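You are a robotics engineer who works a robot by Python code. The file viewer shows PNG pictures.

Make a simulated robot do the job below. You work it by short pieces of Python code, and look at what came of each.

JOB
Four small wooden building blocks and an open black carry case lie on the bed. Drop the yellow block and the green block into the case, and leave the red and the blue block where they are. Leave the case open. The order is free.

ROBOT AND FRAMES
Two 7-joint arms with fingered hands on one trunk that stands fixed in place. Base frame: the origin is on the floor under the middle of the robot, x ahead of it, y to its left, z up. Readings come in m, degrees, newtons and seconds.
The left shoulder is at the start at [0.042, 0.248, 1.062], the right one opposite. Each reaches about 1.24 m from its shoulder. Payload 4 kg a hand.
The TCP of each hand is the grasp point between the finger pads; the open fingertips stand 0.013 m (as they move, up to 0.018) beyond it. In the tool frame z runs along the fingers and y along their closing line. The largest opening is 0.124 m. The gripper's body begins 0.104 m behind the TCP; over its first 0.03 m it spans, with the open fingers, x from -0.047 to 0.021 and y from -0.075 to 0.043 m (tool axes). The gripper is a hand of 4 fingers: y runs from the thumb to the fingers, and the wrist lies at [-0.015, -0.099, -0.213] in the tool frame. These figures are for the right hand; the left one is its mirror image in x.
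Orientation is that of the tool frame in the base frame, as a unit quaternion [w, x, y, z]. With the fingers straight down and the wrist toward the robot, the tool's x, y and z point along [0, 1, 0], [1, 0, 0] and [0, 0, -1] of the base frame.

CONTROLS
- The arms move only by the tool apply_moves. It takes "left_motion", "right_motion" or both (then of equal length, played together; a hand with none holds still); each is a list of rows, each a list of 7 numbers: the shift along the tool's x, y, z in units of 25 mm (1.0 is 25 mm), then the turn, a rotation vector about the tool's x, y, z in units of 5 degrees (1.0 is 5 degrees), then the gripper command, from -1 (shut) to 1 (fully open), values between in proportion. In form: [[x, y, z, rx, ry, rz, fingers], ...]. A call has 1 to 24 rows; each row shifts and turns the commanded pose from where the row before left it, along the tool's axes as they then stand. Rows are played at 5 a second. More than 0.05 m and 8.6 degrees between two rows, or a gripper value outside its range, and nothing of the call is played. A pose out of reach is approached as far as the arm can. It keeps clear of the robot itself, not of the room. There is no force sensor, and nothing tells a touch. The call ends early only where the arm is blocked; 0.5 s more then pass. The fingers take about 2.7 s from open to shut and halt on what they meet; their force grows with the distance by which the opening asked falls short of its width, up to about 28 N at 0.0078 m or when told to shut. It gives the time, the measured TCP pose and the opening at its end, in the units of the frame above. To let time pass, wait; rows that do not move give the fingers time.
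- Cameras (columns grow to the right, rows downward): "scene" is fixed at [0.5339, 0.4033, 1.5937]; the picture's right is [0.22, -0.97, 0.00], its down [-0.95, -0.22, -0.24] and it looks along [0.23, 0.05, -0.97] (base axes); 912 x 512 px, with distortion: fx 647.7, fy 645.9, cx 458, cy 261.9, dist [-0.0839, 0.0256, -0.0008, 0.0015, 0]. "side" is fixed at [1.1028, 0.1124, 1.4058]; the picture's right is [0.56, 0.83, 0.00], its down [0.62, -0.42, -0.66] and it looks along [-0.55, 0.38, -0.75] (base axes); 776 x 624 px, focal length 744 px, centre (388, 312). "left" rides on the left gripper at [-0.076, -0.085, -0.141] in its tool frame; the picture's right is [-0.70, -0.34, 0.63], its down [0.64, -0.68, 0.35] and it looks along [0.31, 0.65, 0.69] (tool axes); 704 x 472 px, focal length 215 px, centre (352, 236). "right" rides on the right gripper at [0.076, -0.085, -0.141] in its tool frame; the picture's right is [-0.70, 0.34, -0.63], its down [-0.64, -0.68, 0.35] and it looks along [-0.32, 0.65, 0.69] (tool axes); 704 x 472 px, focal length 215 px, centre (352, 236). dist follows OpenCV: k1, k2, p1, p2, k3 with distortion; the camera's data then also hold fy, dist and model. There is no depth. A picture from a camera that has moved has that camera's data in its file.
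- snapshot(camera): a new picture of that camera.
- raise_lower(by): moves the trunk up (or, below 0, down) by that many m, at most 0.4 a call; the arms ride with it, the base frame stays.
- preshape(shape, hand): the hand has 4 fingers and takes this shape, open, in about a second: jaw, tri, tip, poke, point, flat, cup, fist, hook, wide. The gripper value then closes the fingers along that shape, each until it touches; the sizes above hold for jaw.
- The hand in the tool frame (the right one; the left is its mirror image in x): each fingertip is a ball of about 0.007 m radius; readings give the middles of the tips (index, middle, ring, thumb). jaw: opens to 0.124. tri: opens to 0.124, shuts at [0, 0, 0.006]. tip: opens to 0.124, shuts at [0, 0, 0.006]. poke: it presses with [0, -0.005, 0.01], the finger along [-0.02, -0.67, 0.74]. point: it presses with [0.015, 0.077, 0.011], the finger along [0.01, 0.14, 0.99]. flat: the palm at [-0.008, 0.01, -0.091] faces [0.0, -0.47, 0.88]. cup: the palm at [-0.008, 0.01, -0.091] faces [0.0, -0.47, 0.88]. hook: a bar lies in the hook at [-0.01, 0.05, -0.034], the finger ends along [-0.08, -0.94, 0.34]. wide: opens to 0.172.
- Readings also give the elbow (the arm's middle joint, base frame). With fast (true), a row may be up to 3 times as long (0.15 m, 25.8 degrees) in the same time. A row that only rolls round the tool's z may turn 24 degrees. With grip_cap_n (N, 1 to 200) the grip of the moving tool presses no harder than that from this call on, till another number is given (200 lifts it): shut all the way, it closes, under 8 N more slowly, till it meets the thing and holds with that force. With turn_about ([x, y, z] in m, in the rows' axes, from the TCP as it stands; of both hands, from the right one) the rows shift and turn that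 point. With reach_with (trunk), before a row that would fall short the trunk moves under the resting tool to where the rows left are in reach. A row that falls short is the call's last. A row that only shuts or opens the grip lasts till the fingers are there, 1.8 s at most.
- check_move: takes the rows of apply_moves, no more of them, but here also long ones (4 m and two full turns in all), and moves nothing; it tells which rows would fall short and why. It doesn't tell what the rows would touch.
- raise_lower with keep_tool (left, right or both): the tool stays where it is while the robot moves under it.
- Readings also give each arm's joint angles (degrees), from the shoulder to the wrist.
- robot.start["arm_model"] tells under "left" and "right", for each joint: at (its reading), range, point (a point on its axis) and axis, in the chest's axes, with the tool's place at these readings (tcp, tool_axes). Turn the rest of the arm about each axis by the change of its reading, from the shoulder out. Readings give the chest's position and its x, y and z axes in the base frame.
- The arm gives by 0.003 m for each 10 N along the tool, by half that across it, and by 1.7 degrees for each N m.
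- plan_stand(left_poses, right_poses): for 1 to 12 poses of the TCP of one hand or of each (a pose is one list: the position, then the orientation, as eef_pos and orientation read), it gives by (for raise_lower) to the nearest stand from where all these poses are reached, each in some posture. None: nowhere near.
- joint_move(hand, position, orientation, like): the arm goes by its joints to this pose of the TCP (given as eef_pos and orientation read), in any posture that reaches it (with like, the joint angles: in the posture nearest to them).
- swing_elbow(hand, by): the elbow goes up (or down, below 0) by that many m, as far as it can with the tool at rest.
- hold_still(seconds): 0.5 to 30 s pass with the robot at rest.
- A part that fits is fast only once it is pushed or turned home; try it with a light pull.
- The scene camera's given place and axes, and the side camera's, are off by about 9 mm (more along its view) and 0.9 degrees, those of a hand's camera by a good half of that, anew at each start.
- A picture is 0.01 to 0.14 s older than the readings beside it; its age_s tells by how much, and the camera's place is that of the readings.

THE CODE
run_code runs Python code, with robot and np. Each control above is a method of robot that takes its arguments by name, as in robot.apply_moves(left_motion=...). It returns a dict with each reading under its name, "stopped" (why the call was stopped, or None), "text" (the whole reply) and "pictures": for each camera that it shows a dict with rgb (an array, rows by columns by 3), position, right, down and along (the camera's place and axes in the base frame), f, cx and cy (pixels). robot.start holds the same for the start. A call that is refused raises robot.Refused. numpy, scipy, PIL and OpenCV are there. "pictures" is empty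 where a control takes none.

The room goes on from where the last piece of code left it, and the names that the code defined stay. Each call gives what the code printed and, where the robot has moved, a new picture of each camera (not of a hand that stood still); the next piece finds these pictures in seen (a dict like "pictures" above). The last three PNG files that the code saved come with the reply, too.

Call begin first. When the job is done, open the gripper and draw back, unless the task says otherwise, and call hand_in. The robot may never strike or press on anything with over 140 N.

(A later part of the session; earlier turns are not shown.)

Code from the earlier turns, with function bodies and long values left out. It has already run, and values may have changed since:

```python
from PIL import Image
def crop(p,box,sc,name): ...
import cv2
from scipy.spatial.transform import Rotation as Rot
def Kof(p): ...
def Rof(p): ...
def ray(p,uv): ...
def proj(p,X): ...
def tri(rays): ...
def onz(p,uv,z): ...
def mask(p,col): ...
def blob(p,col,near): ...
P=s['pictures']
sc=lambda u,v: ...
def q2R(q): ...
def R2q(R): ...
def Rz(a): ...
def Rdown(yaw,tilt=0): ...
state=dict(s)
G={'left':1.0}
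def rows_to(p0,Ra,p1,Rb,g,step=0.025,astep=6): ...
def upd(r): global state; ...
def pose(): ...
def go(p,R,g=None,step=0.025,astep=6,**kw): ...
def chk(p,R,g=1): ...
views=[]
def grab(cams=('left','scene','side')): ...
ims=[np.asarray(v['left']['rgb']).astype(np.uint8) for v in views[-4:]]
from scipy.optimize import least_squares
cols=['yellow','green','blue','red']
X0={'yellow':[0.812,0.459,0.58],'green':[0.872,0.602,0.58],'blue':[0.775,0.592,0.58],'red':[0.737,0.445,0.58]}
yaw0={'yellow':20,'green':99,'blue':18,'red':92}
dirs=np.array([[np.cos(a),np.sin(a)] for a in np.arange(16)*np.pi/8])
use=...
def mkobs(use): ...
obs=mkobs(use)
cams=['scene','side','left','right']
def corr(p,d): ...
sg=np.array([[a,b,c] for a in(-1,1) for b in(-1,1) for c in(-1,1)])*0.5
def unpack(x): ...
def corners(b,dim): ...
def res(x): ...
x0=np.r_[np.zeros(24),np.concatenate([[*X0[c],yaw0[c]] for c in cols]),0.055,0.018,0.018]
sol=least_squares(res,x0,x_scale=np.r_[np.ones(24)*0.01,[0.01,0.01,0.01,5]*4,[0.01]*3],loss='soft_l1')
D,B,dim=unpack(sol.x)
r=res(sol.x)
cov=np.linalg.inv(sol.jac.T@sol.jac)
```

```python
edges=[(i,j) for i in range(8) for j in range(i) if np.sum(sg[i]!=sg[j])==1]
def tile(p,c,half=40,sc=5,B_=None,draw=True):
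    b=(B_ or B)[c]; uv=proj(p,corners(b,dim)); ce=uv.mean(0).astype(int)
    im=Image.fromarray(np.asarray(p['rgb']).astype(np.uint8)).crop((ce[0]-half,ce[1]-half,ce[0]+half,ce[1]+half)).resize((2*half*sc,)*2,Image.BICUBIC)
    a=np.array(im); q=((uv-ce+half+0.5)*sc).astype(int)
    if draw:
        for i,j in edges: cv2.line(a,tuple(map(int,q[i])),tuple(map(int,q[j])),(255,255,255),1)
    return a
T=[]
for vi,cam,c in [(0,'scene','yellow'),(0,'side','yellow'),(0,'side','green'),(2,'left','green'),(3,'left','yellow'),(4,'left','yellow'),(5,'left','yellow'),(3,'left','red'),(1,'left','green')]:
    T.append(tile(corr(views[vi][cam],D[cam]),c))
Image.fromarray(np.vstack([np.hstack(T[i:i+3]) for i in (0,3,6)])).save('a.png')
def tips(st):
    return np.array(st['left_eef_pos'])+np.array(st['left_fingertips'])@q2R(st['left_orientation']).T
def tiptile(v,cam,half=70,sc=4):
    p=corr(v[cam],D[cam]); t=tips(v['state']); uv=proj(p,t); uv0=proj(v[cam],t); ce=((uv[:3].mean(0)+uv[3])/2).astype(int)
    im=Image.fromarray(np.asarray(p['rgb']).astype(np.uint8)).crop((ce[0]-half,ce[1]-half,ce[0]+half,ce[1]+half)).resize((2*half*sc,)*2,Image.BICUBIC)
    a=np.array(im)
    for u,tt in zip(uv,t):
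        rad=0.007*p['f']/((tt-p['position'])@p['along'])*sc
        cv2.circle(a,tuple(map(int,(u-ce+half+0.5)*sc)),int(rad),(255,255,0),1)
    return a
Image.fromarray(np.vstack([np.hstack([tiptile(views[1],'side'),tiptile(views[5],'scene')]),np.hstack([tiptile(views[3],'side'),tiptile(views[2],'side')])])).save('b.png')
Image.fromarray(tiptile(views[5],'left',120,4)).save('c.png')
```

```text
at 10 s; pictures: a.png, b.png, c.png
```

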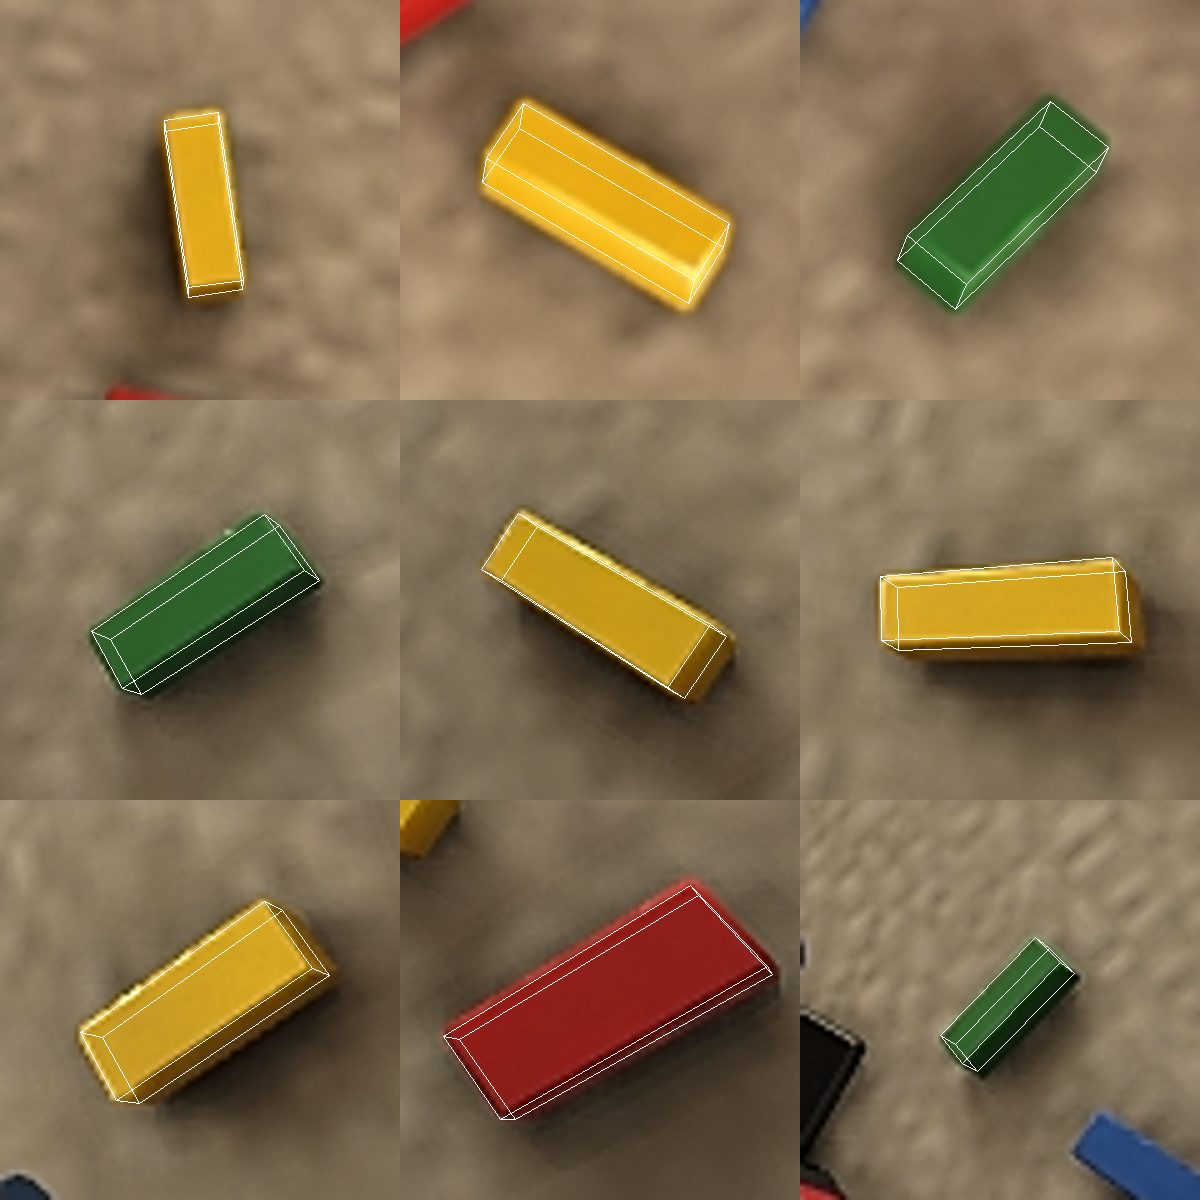

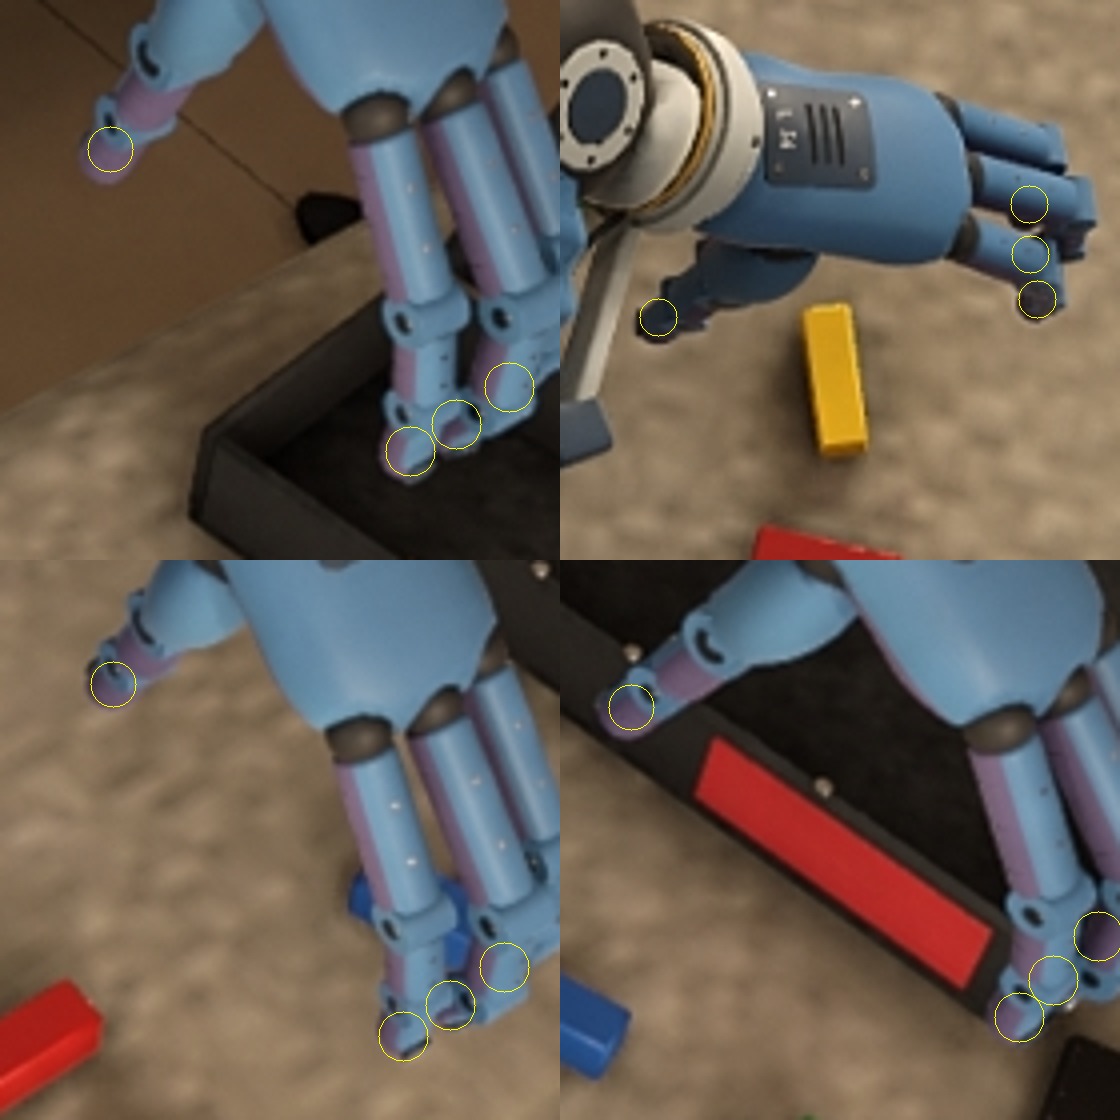

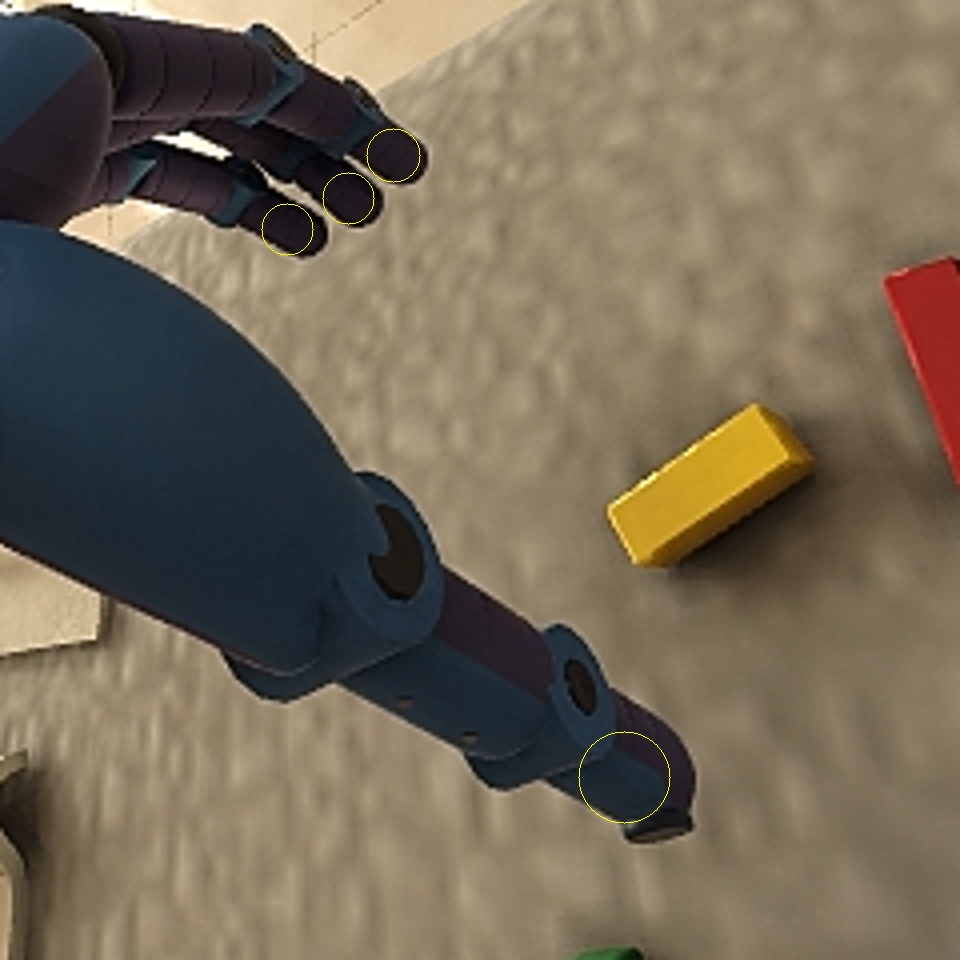

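```python
def mask(p,col):
    rgb=np.asarray(p['rgb']).astype(np.uint8)
    hsv=cv2.cvtColor(rgb,cv2.COLOR_RGB2HSV).astype(int)
    h,sa,v=hsv[...,0],hsv[...,1],hsv[...,2]
    if col=='yellow': m=(h>=14)&(h<=32)&(sa>160)&(v>55)
    if col=='green': m=(h>=33)&(h<=85)&(sa>75)&(v>12)
    if col=='blue': m=(h>=98)&(h<=125)&(sa>70)&(v>20)
    if col=='red': m=((h<=7)|(h>=170))&(sa>145)&(v>25)
    return m.astype(np.uint8)
obs=mkobs(use)
rr=0.0015
def res(x):
    D,B,dim=unpack(x); r=[]
    for vi,cam,c,sup,ce,n in obs:
        p=corr(views[vi][cam],D[cam])
        uv=proj(p,corners(B[c],dim-2*rr)); rad=rr*p['f']/((B[c][:3]-p['position'])@p['along'])
        r+=list(((uv@dirs.T).max(0)+rad-sup)/1.5)
    for c in cams:
        k=1 if c in('scene','side') else 0.55
        r+=list(D[c][:3]/(0.006*k))+list(D[c][3:]/np.radians(0.55*k))
    # fingertips seen by the hand camera
    v=views[5]; t=tips(v['state']); uv0=proj(corr(v['left'],Dold['left']),t)
    tgt=uv0+np.array([[5,2],[5,2],[8,2],[14,3]])/4
    r+=list(((proj(corr(v['left'],D['left']),t)-tgt)/np.array([[1.2],[1.2],[1.5],[2.5]])).ravel())
    return np.array(r)
Dold=D
sol=least_squares(res,sol.x,x_scale=np.r_[np.ones(24)*0.01,[0.01,0.01,0.01,5]*4,[0.01]*3],loss='soft_l1')
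D,B,dim=unpack(sol.x)
print({c:(D[c][:3],np.degrees(D[c][3:])) for c in cams});print(B,dim)
r=res(sol.x)
print([np.round(1.5*np.sqrt(np.mean(r[16*i:16*i+16]**2)),2) for i,o in enumerate(obs)])
cov=np.linalg.inv(sol.jac.T@sol.jac); print(np.sqrt(np.diag(cov))[24:])
Ps,Pd=corr(P['scene'],D['scene']),corr(P['side'],D['side'])
sd=lambda u,v:(500+u/4-0.5,170+v/4-0.5); sc=lambda u,v:(120+u/4-0.5,110+v/4-0.5)
case={}
for nm,a,b in [('hinge near',sc(415,793),sd(303,355)),('hinge far',sc(523,172),sd(922,750)),('front far',sc(818,192),sd(715,958)),('front near',sc(725,815),sd(92,517)),('lid tab',sc(86,397),sd(850,233)),('stud1',sc(782,404),sd(484,788)),('stud2',sc(752,595),sd(292,653)),('bottom front near',sc(752,845),sd(72,598)),('bottom front far',sc(842,238),sd(682,1040))]:
    case[nm]=tri([ray(Ps,a),ray(Pd,b)])[0]; print(nm,tri([ray(Ps,a),ray(Pd,b)]))
T=[]
for vi,cam,c in [(0,'scene','yellow'),(0,'side','yellow'),(0,'side','green'),(2,'left','green'),(3,'left','yellow'),(4,'left','yellow'),(5,'left','yellow'),(3,'left','red'),(1,'left','green')]:
    T.append(tile(corr(views[vi][cam],D[cam]),c))
Image.fromarray(np.vstack([np.hstack(T[i:i+3]) for i in (0,3,6)])).save('a.png')
```

```text
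{'scene': (array([-0.0023,  0.0029, -0.0049]), array([-0.4851, -0.7162, -0.2047])), 'side': (array([ 0.0003,  0.0008, -0.001 ]), array([-0.1386,  0.3448,  0.3098])), 'left': (array([-0.0025, -0.0018,  0.002 ]), array([-0.1639,  0.0407, -0.0523])), 'right': (array([ 0.0021, -0.0002, -0.0004]), array([0.067 , 0.0756, 0.0981]))}
{'yellow': array([ 0.8139,  0.4654,  0.5706, 20.3569]), 'green': array([ 0.8744,  0.6095,  0.5708, 97.9506]), 'blue': array([ 0.7769,  0.5998,  0.5699, 19.934 ]), 'red': array([ 0.7367,  0.4503,  0.5704, 89.8516])} [0.0595 0.0199 0.0173]
[np.float64(0.49), np.float64(0.25), np.float64(0.6), np.float64(0.32), np.float64(0.85), np.float64(0.28), np.float64(0.59), np.float64(0.31), np.float64(0.47), np.float64(0.69), np.float64(1.0), np.float64(0.5), np.float64(0.73), np.float64(0.46), np.float64(0.43), np.float64(0.39), np.float64(0.52), np.float64(0.54), np.float64(0.65), np.float64(0.47), np.float64(0.76), np.float64(0.32), np.float64(0.28), np.float64(0.51), np.float64(0.52), np.float64(0.65), np.float64(0.99), np.float64(0.61), np.float64(0.53)]
[0.0005 0.0004 0.0015 0.6353 0.0008 0.0008 0.0019 0.9606 0.0005 0.0006
 0.0018 0.7642 0.0005 0.0004 0.0016 0.5912 0.0005 0.0004 0.0011]
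hinge near (array([0.5994, 0.8112, 0.6104]), [0.0007, 0.0007])
hinge far (array([0.8582, 0.8478, 0.6115]), [0.0002, 0.0002])
front far (array([0.8756, 0.7234, 0.6133]), [0.0003, 0.0003])
front near (array([0.619 , 0.687 , 0.6141]), [0.0, 0.0])
lid tab (array([0.7107, 0.9569, 0.6799]), [0.0011, 0.0011])
stud1 (array([0.7852, 0.7129, 0.6126]), [0.0005, 0.0005])
stud2 (array([0.7061, 0.7019, 0.6129]), [0.0002, 0.0002])
bottom front near (array([0.6149, 0.6881, 0.5646]), [0.0012, 0.0012])
bottom front far (array([0.8762, 0.725 , 0.5638]), [0.0017, 0.0017])
at 10 s; pictures: a.png
```

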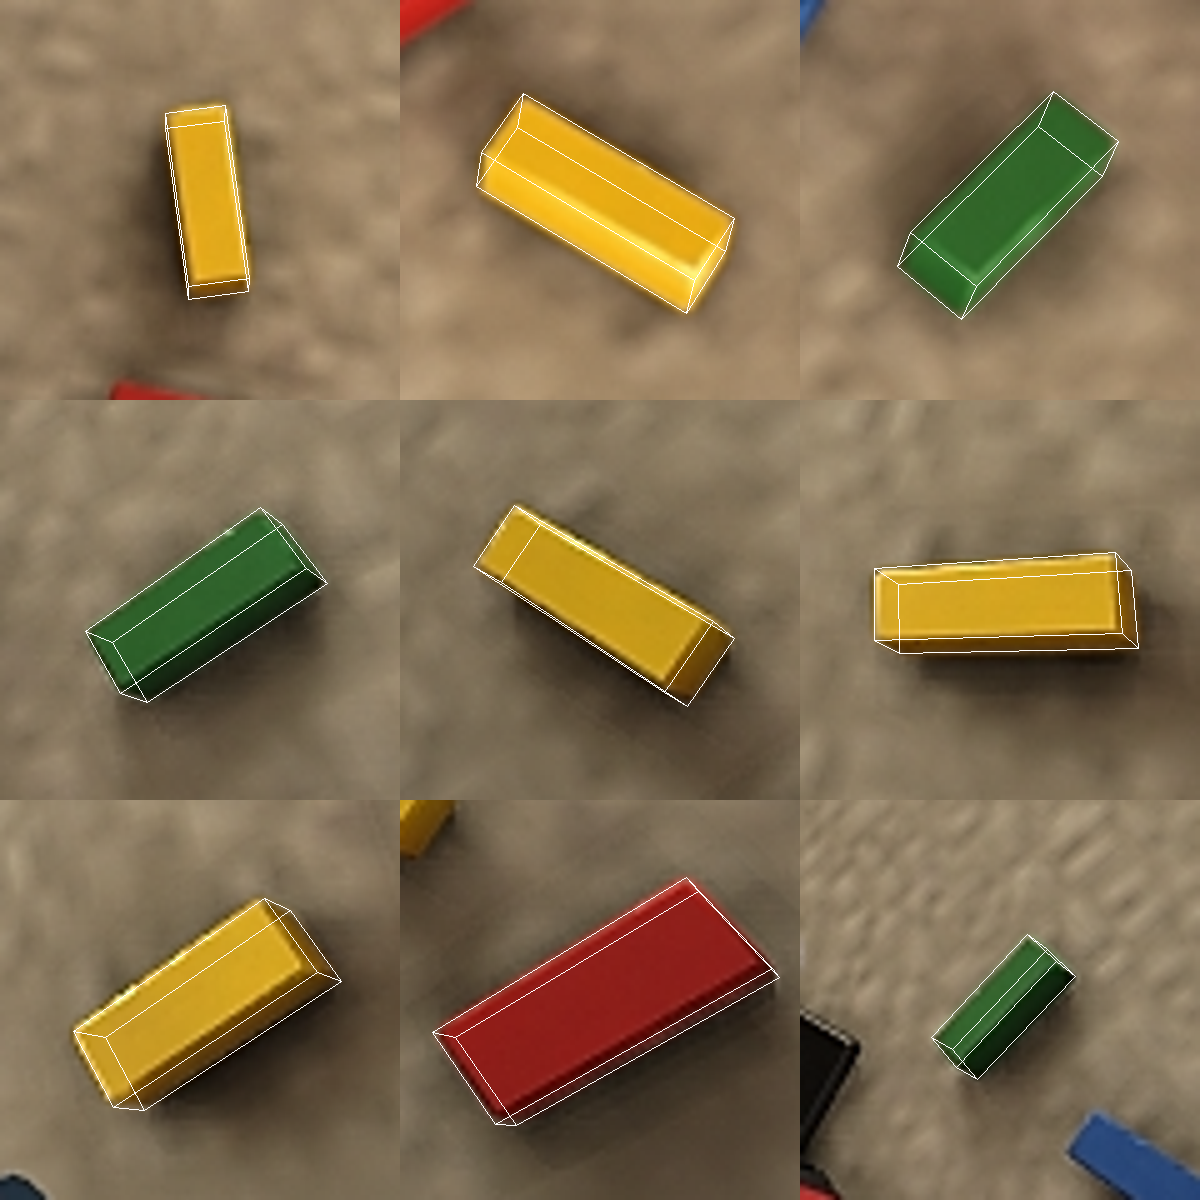

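```python
r=upd(robot.preshape(shape='tri',hand='left')); print(r['left_width'],r['left_fingertips'])
def grip(g,n=1,**kw):
    G['left']=g
    r=upd(robot.apply_moves(left_motion=[[0,0,0,0,0,0,g]]*n,**kw)); print('g',g,'w',r['left_width'],r['left_fingertips'],r['left_eef_pos'],r['stopped']); return r
for g in (0.3,0,-0.2,-0.45,-0.7,-1): grip(g,2)
grip(-0.15,2);
```

```text
0.1237 [[-0.009, 0.0686, 0.0048], [0.0092, 0.0688, 0.0051], [0.0244, -0.0103, -0.0611], [0.0003, -0.0687, 0.0007]]
g 0.3 w 0.0812 [[-0.0091, 0.0469, 0.0048], [0.0088, 0.047, 0.0051], [0.0239, -0.0104, -0.0665], [-0.0001, -0.0481, 0.0038]] [0.8108, 0.4604, 0.6998] None
g 0 w 0.0623 [[-0.0089, 0.0384, 0.0054], [0.0089, 0.0372, 0.005], [0.0239, -0.0109, -0.0671], [-0.0003, -0.0394, 0.0065]] [0.8108, 0.4604, 0.6998] None
g -0.2 w 0.0498 [[-0.0088, 0.0323, 0.0046], [0.0089, 0.0319, 0.0048], [0.0239, -0.0109, -0.0671], [0.0003, -0.0326, 0.007]] [0.8108, 0.4604, 0.6998] None
g -0.45 w 0.0351 [[-0.0077, 0.0244, 0.0052], [0.0098, 0.0231, 0.0047], [0.0243, -0.0105, -0.0676], [0.0, -0.025, 0.0075]] [0.8108, 0.4604, 0.6998] None
g -0.7 w 0.0182 [[-0.0076, 0.0158, 0.0051], [0.009, 0.0161, 0.0047], [0.0239, -0.0097, -0.0662], [0.0003, -0.0175, 0.0076]] [0.8108, 0.4604, 0.6998] None
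g -1 w 0.0001 [[-0.008, 0.0052, 0.0062], [0.0085, 0.0026, 0.0051], [0.0238, -0.0077, -0.0739], [-0.0008, -0.0027, 0.0053]] [0.8108, 0.4604, 0.6998] None
g -0.15 w 0.0518 [[-0.0087, 0.0325, 0.0057], [0.009, 0.0337, 0.0043], [0.0246, -0.0115, -0.0671], [0.0, -0.0345, 0.0059]] [0.8108, 0.4604, 0.6997] None
at 21 s; pictures: scene, left, side
```

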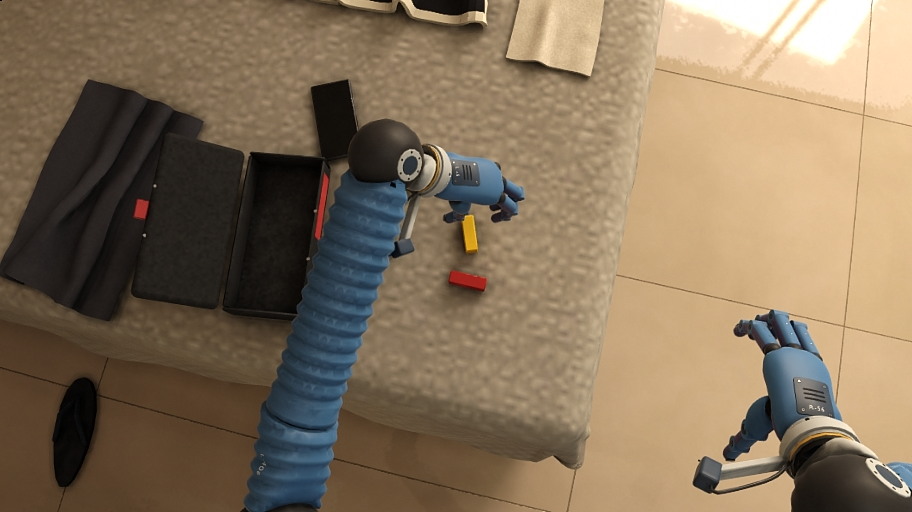

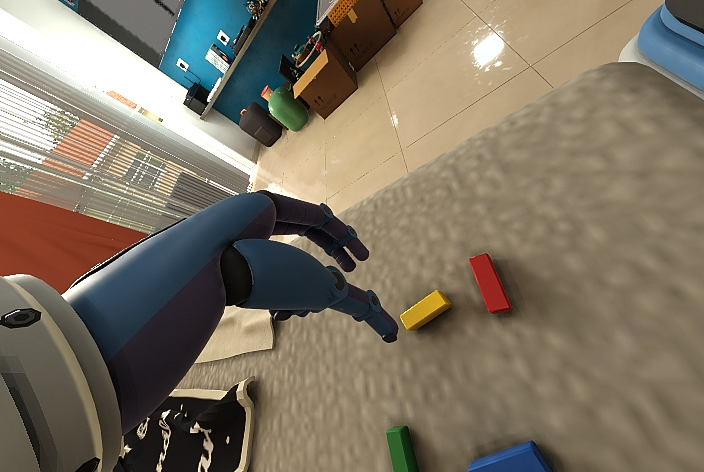

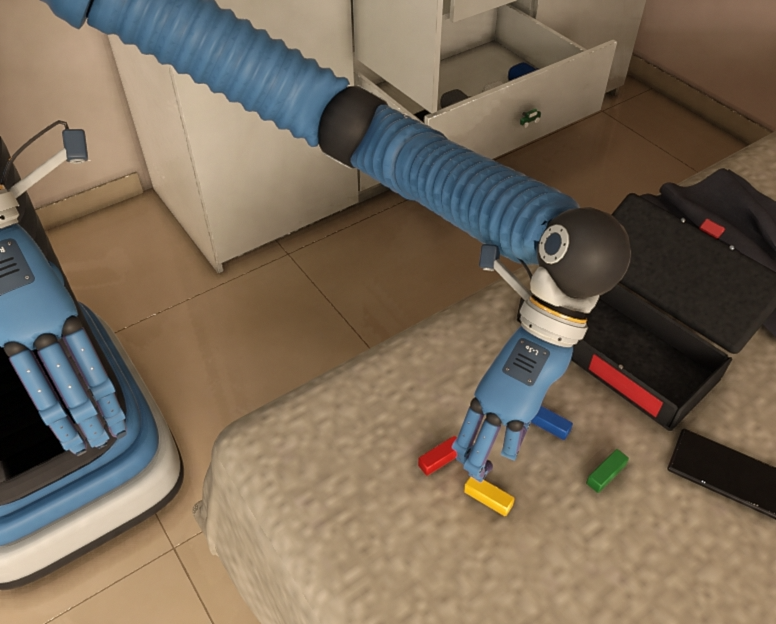

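```python
Ry=Rdown(B['yellow'][3]-90); py=B['yellow'][:3].copy()
go([py[0],py[1],0.65],Ry,step=0.015)
go([py[0],py[1],0.607],Ry,step=0.01)
v=grab()
def show(v,c,name='a.png'):
    T=[]
    for cam,half,scl in (('left',75,4),('side',75,4),('scene',50,6)):
        T.append(tile(corr(v[cam],D[cam]),c,half,scl))
    Image.fromarray(np.hstack(T)).save(name)
show(v,'yellow')
print(tips(state))
```

```text
at [0.813  0.4668 0.6502] err [-0.0009  0.0014  0.0002] ang 0.31 w 0.0514 j [47.5, 41.6, -20.6, 76.6, 79.1, -86.9, -60.4] elb [0.3175, 0.5823, 0.7731]
at [0.8133 0.4657 0.608 ] err [-0.0006  0.0003  0.001 ] ang 0.49 w 0.0514 j [45.9, 40.4, -21.0, 74.3, 78.1, -84.4, -62.7] elb [0.3144, 0.5724, 0.7608]
[[0.8166 0.4322 0.6021]
 [0.8336 0.4374 0.6035]
 [0.8326 0.4848 0.6751]
 [0.8011 0.498  0.6023]]
at 23 s; pictures: scene, left, side, a.png
```

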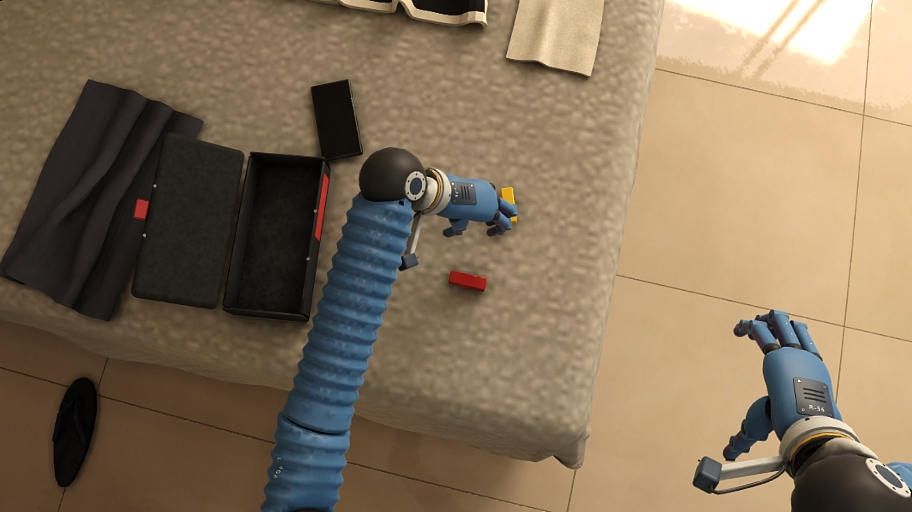

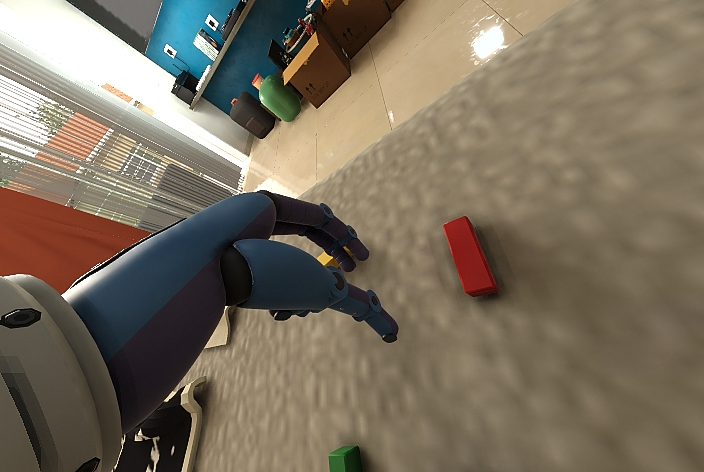

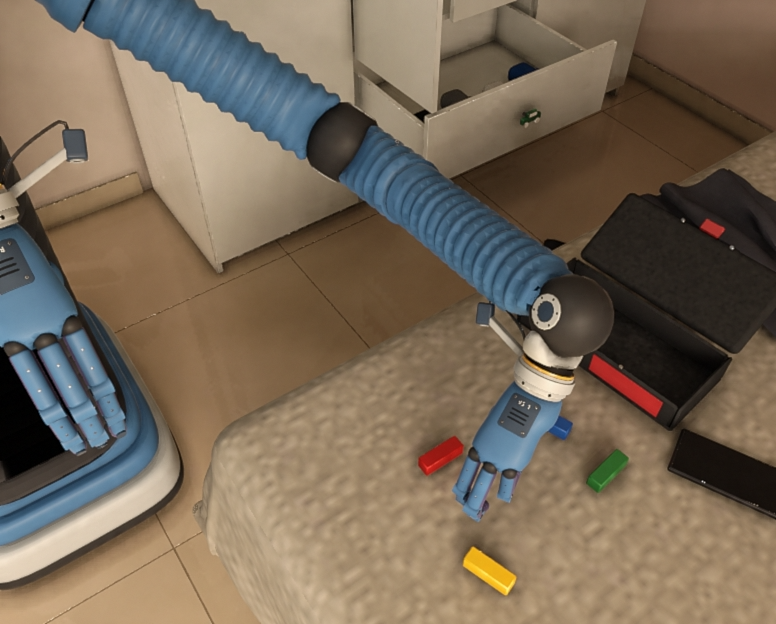

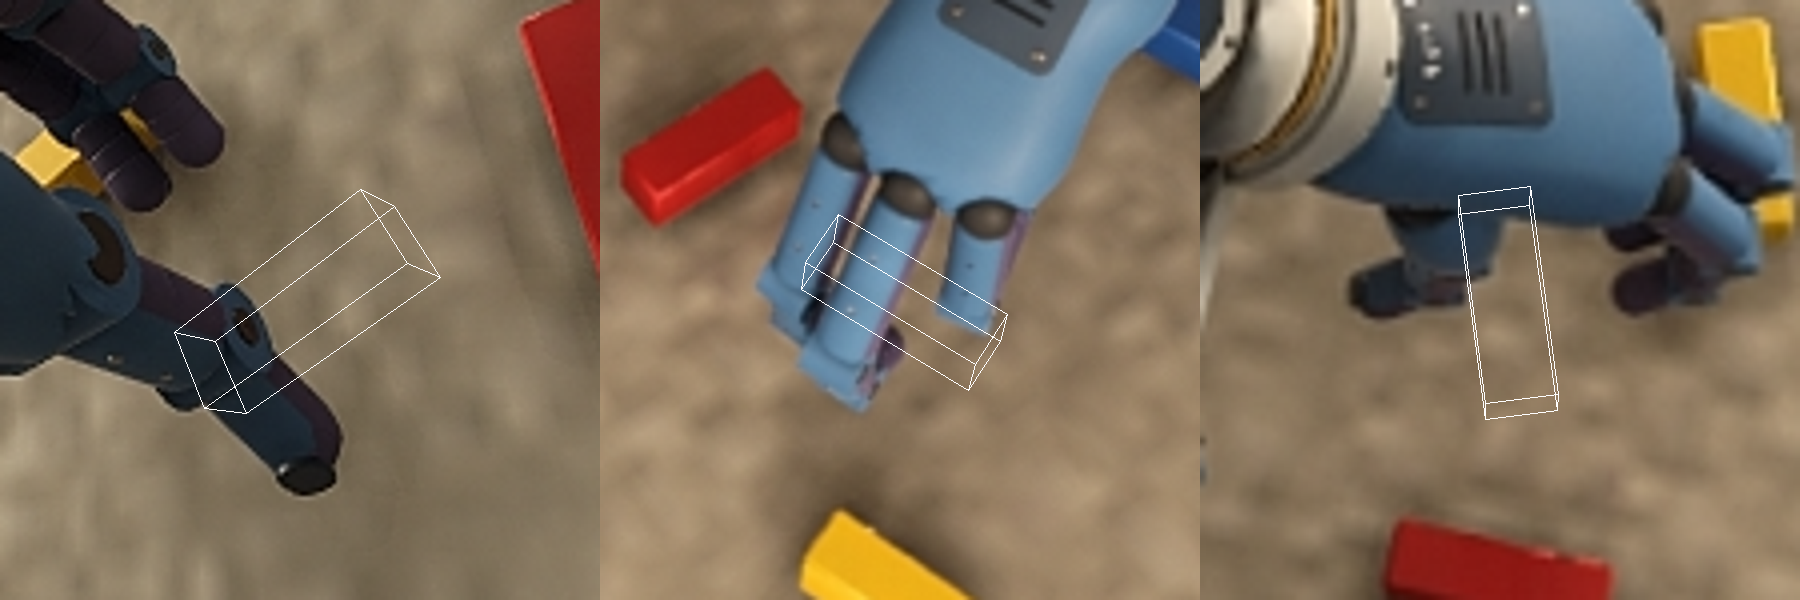

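```python
go([py[0],py[1],0.69],Ry,step=0.015)
v=grab()
def fitblock(v,c,camlist,b0,fixz=None):
    ob=[]
    for cam in camlist:
        p=corr(v[cam],D[cam]); ce,m=blob(p,c,proj(p,np.array(b0[:3],float))[0]); ys,xs=np.nonzero(m)
        ob.append((p,(np.c_[xs,ys]@dirs.T).max(0)+0.3))
    def f(b):
        r=[]
        for p,sup in ob:
            uv=proj(p,corners(b,dim-2*rr)); rad=rr*p['f']/((b[:3]-p['position'])@p['along'])
            r+=list((uv@dirs.T).max(0)+rad-sup)
        if fixz: r.append((b[2]-fixz)/0.0005)
        return np.array(r)
    so=least_squares(f,np.array(b0,float),x_scale=[.01,.01,.01,5],loss='soft_l1')
    print(c,camlist,so.x,'rms',np.sqrt(np.mean(f(so.x)**2)).round(2)); return so.x
yb=onz(Pd,(489,571),0.5705); print(yb)
for cl in (['side'],['left'],['scene']):
    try: fitblock(v,'yellow',cl,[*yb,20],0.5705)
    except Exception as e: print(e)
fitblock(v,'red',['side','left','scene'],B['red']); fitblock(v,'green',['side'],B['green'],0.5705);
```

```text
at [0.8156 0.4656 0.6887] err [ 0.0017  0.0002 -0.0013] ang 0.45 w 0.0514 j [49.5, 41.9, -19.9, 77.6, 79.8, -89.1, -58.1] elb [0.3274, 0.5838, 0.7866]
[0.889  0.4036 0.5705]
yellow ['side'] [ 0.8896  0.4028  0.5705 17.3566] rms 0.69
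yellow ['left'] [ 0.8897  0.4022  0.5705 16.0354] rms 0.7
yellow ['scene'] [ 0.8806  0.3979  0.5704 13.1276] rms 6.15
red ['side', 'left', 'scene'] [ 0.7368  0.4504  0.5702 89.9747] rms 0.6
green ['side'] [ 0.8743  0.6097  0.5705 96.954 ] rms 0.37
at 25 s; pictures: scene, left, side
```

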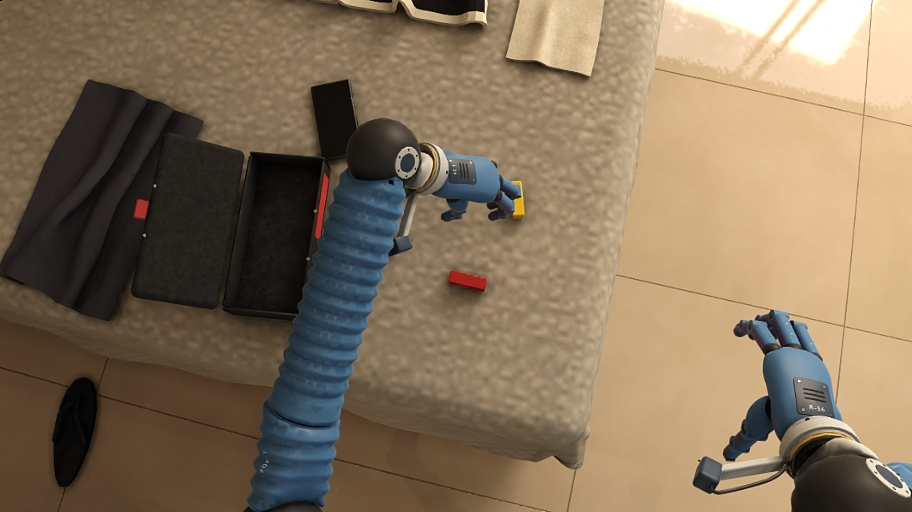

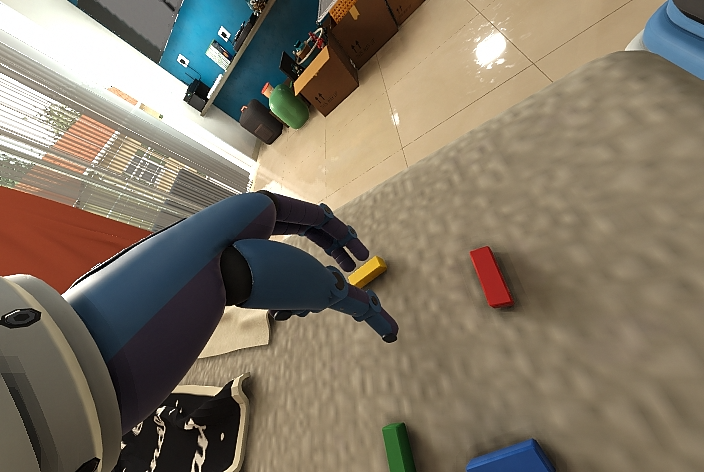

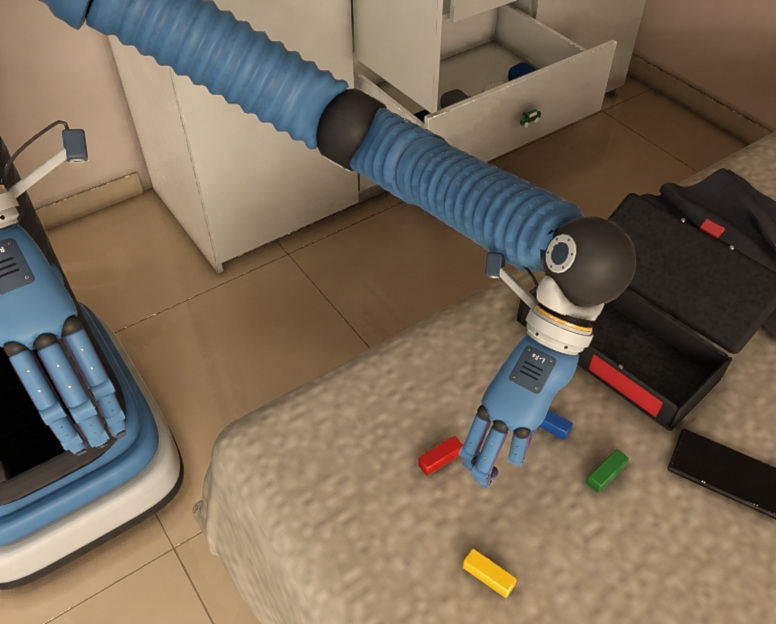

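```python
B['yellow']=np.array([0.8896,0.4026,0.5705,17.0])
Ry=Rdown(B['yellow'][3]-90); py=B['yellow'][:3].copy()
chk([py[0],py[1],0.577],Ry,-0.15)
go([py[0],py[1],0.68],Ry,step=0.02)
v=grab(); fitblock(v,'yellow',['left'],B['yellow'],0.5705)
go([py[0],py[1],0.612],Ry,step=0.01)
v=grab(); show(v,'yellow')
```

```text
every row is in reach
left fingertips at the last pose, as now bent (base frame): [[0.89, 0.367, 0.573], [0.907, 0.371, 0.573], [0.908, 0.418, 0.645], [0.879, 0.434, 0.572]]
at [0.8881 0.4012 0.6786] err [-0.0015 -0.0014 -0.0014] ang 0.45 w 0.0514 j [58.2, 33.6, -25.4, 66.2, 75.8, -89.1, -63.0] elb [0.398, 0.5223, 0.7995]
yellow ['left'] [ 0.8899  0.4004  0.5705 18.2249] rms 0.41
at [0.8896 0.4013 0.6136] err [ 0.     -0.0013  0.0016] ang 0.59 w 0.0514 j [55.7, 32.1, -25.3, 61.9, 75.1, -85.3, -67.3] elb [0.3917, 0.5106, 0.7802]
at 28 s; pictures: scene, left, side, a.png
```

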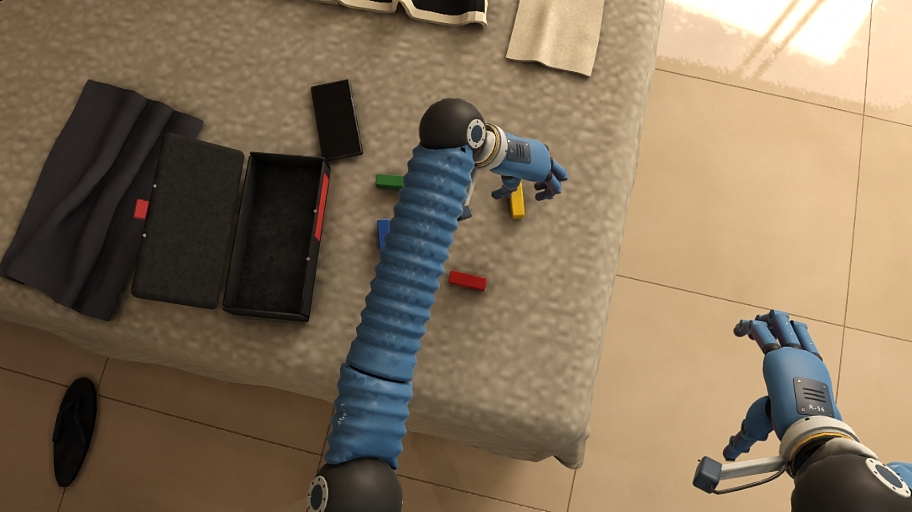

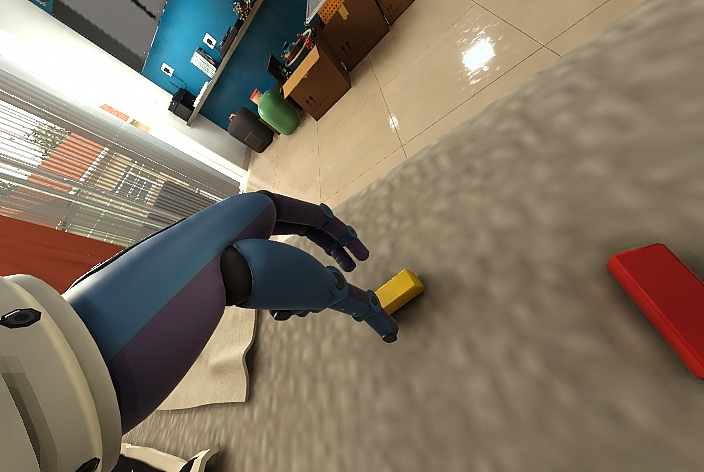

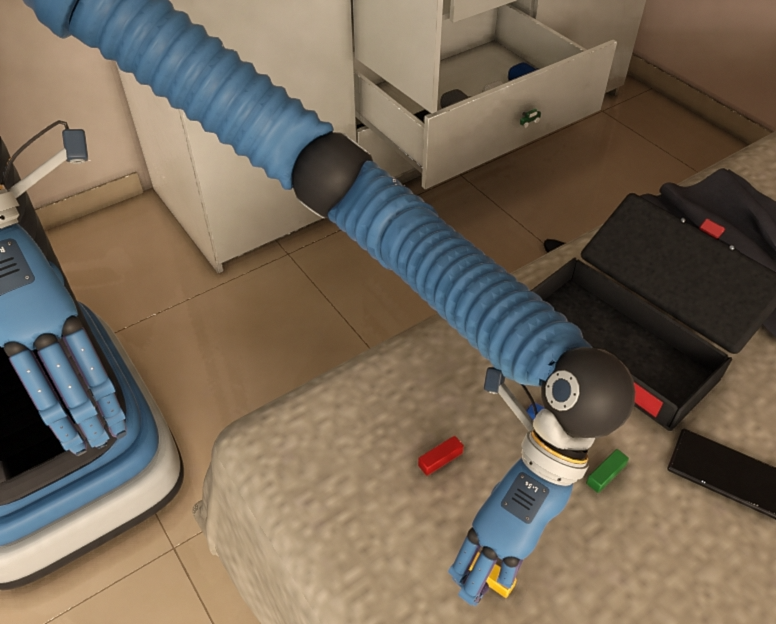

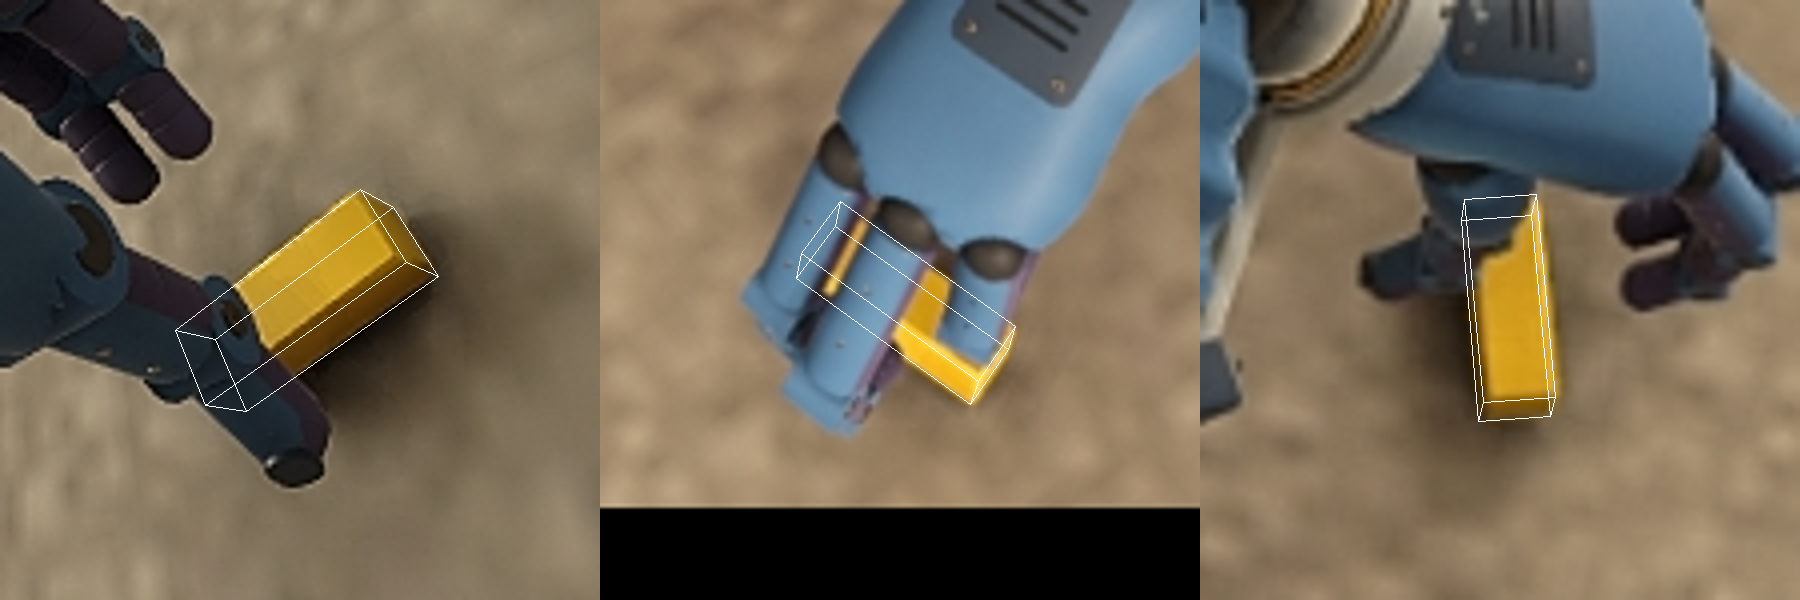

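```python
py=np.array([0.8897,0.4018,0.5705])
go([py[0],py[1],0.588],Ry,step=0.008)
go([py[0],py[1],0.577],Ry,step=0.005)
v=grab(); show(v,'yellow'); print(tips(state))
```

```text
at [0.8914 0.4017 0.5897] err [ 0.0017 -0.0001  0.0017] ang 0.14 w 0.0514 j [55.1, 31.4, -25.7, 60.2, 74.5, -84.0, -68.8] elb [0.3923, 0.5058, 0.7739]
at [0.8881 0.4044 0.5783] err [-0.0016  0.0026  0.0013] ang 0.65 w 0.0514 j [54.7, 31.3, -26.0, 59.6, 74.2, -83.7, -69.8] elb [0.3913, 0.502, 0.7704]
[[0.8891 0.3708 0.5723]
 [0.9064 0.3748 0.5736]
 [0.9087 0.4219 0.6455]
 [0.8781 0.4375 0.5728]]
at 31 s; pictures: scene, left, side, a.png
```

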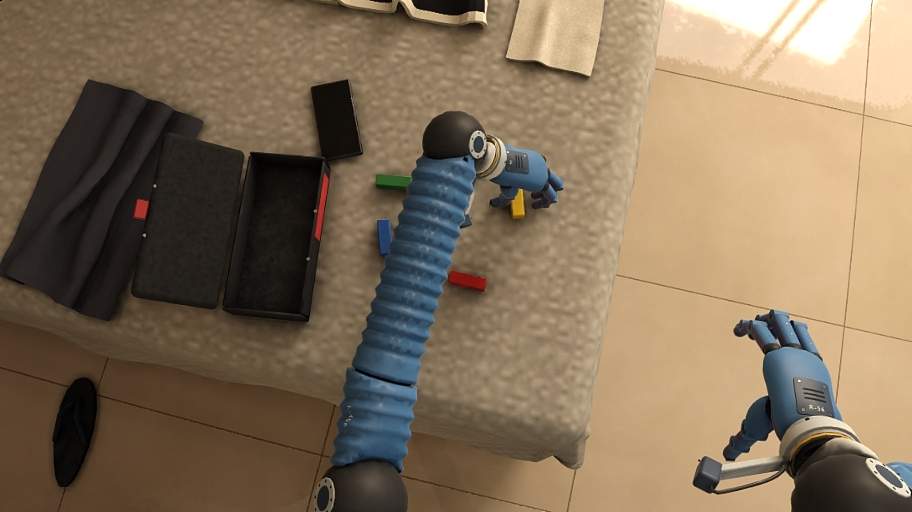

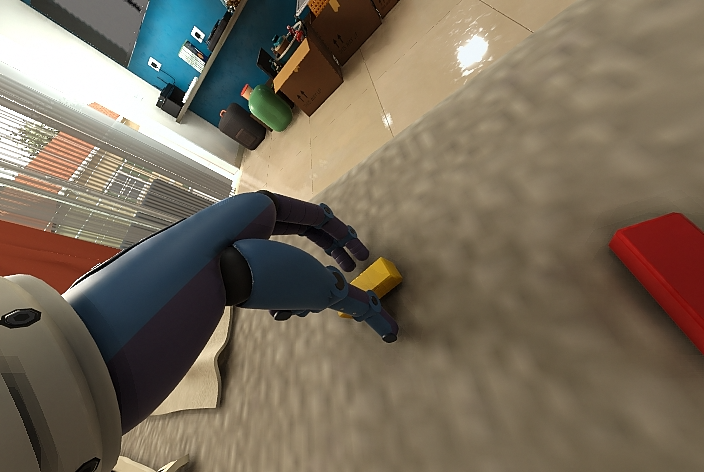

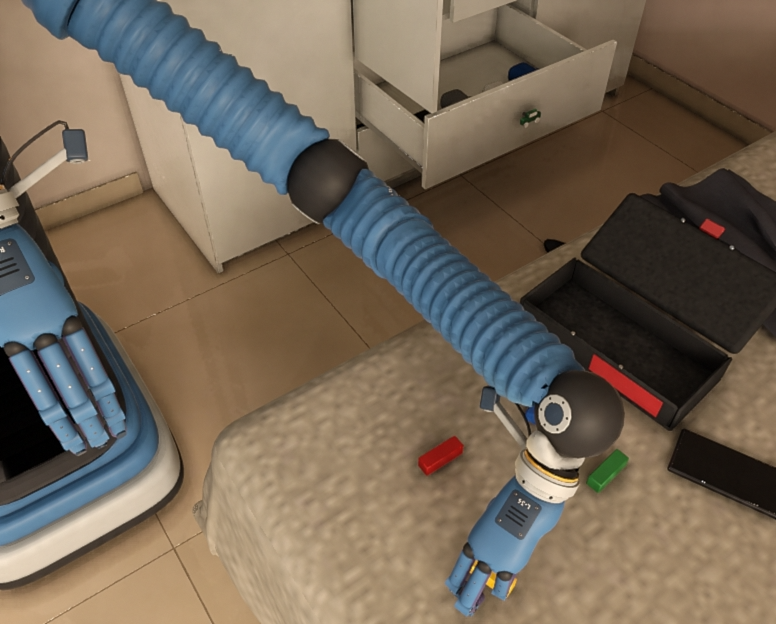

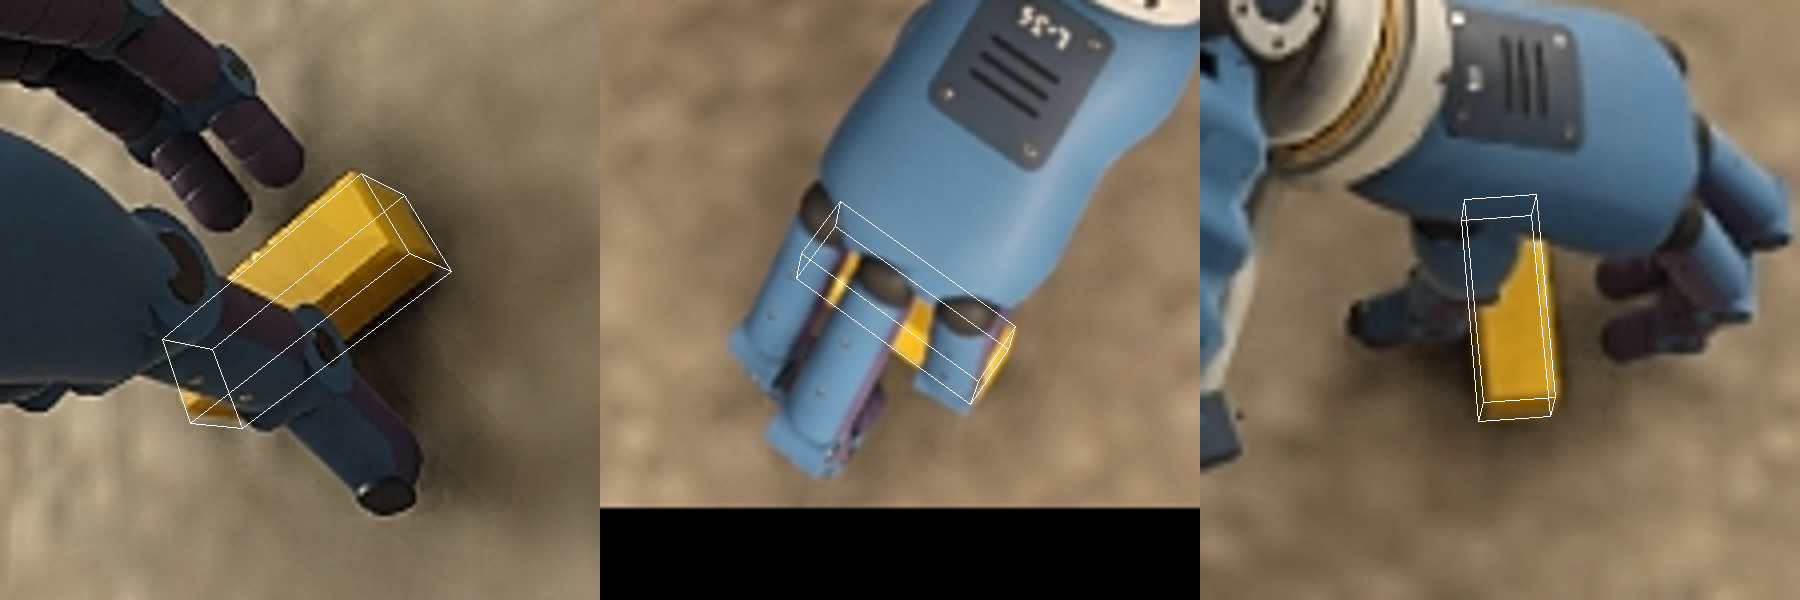

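```python
go([0.8895,0.4015,0.577],Ry,step=0.003)
grip(-0.5,2)
grip(-1,3,grip_cap_n=10)
v=grab(); show(v,'yellow')
```

```text
at [0.89   0.4002 0.5748] err [ 0.0005 -0.0013 -0.0022] ang 0.12 w 0.0514 j [54.5, 31.0, -25.7, 59.6, 74.2, -83.0, -69.7] elb [0.3898, 0.5022, 0.7678]
g -0.5 w 0.032 [[-0.0087, 0.0224, 0.0049], [0.0086, 0.0235, 0.0043], [0.0237, -0.0098, -0.0674], [0.0011, -0.0245, 0.0075]] [0.89, 0.4001, 0.5748] None
g -1 w 0.0196 [[-0.0087, 0.0183, 0.0059], [0.008, 0.0174, 0.0053], [0.0241, -0.0074, -0.078], [0.0002, -0.0154, 0.0073]] [0.8901, 0.3981, 0.5761] None
at 34 s; pictures: scene, left, side, a.png
```

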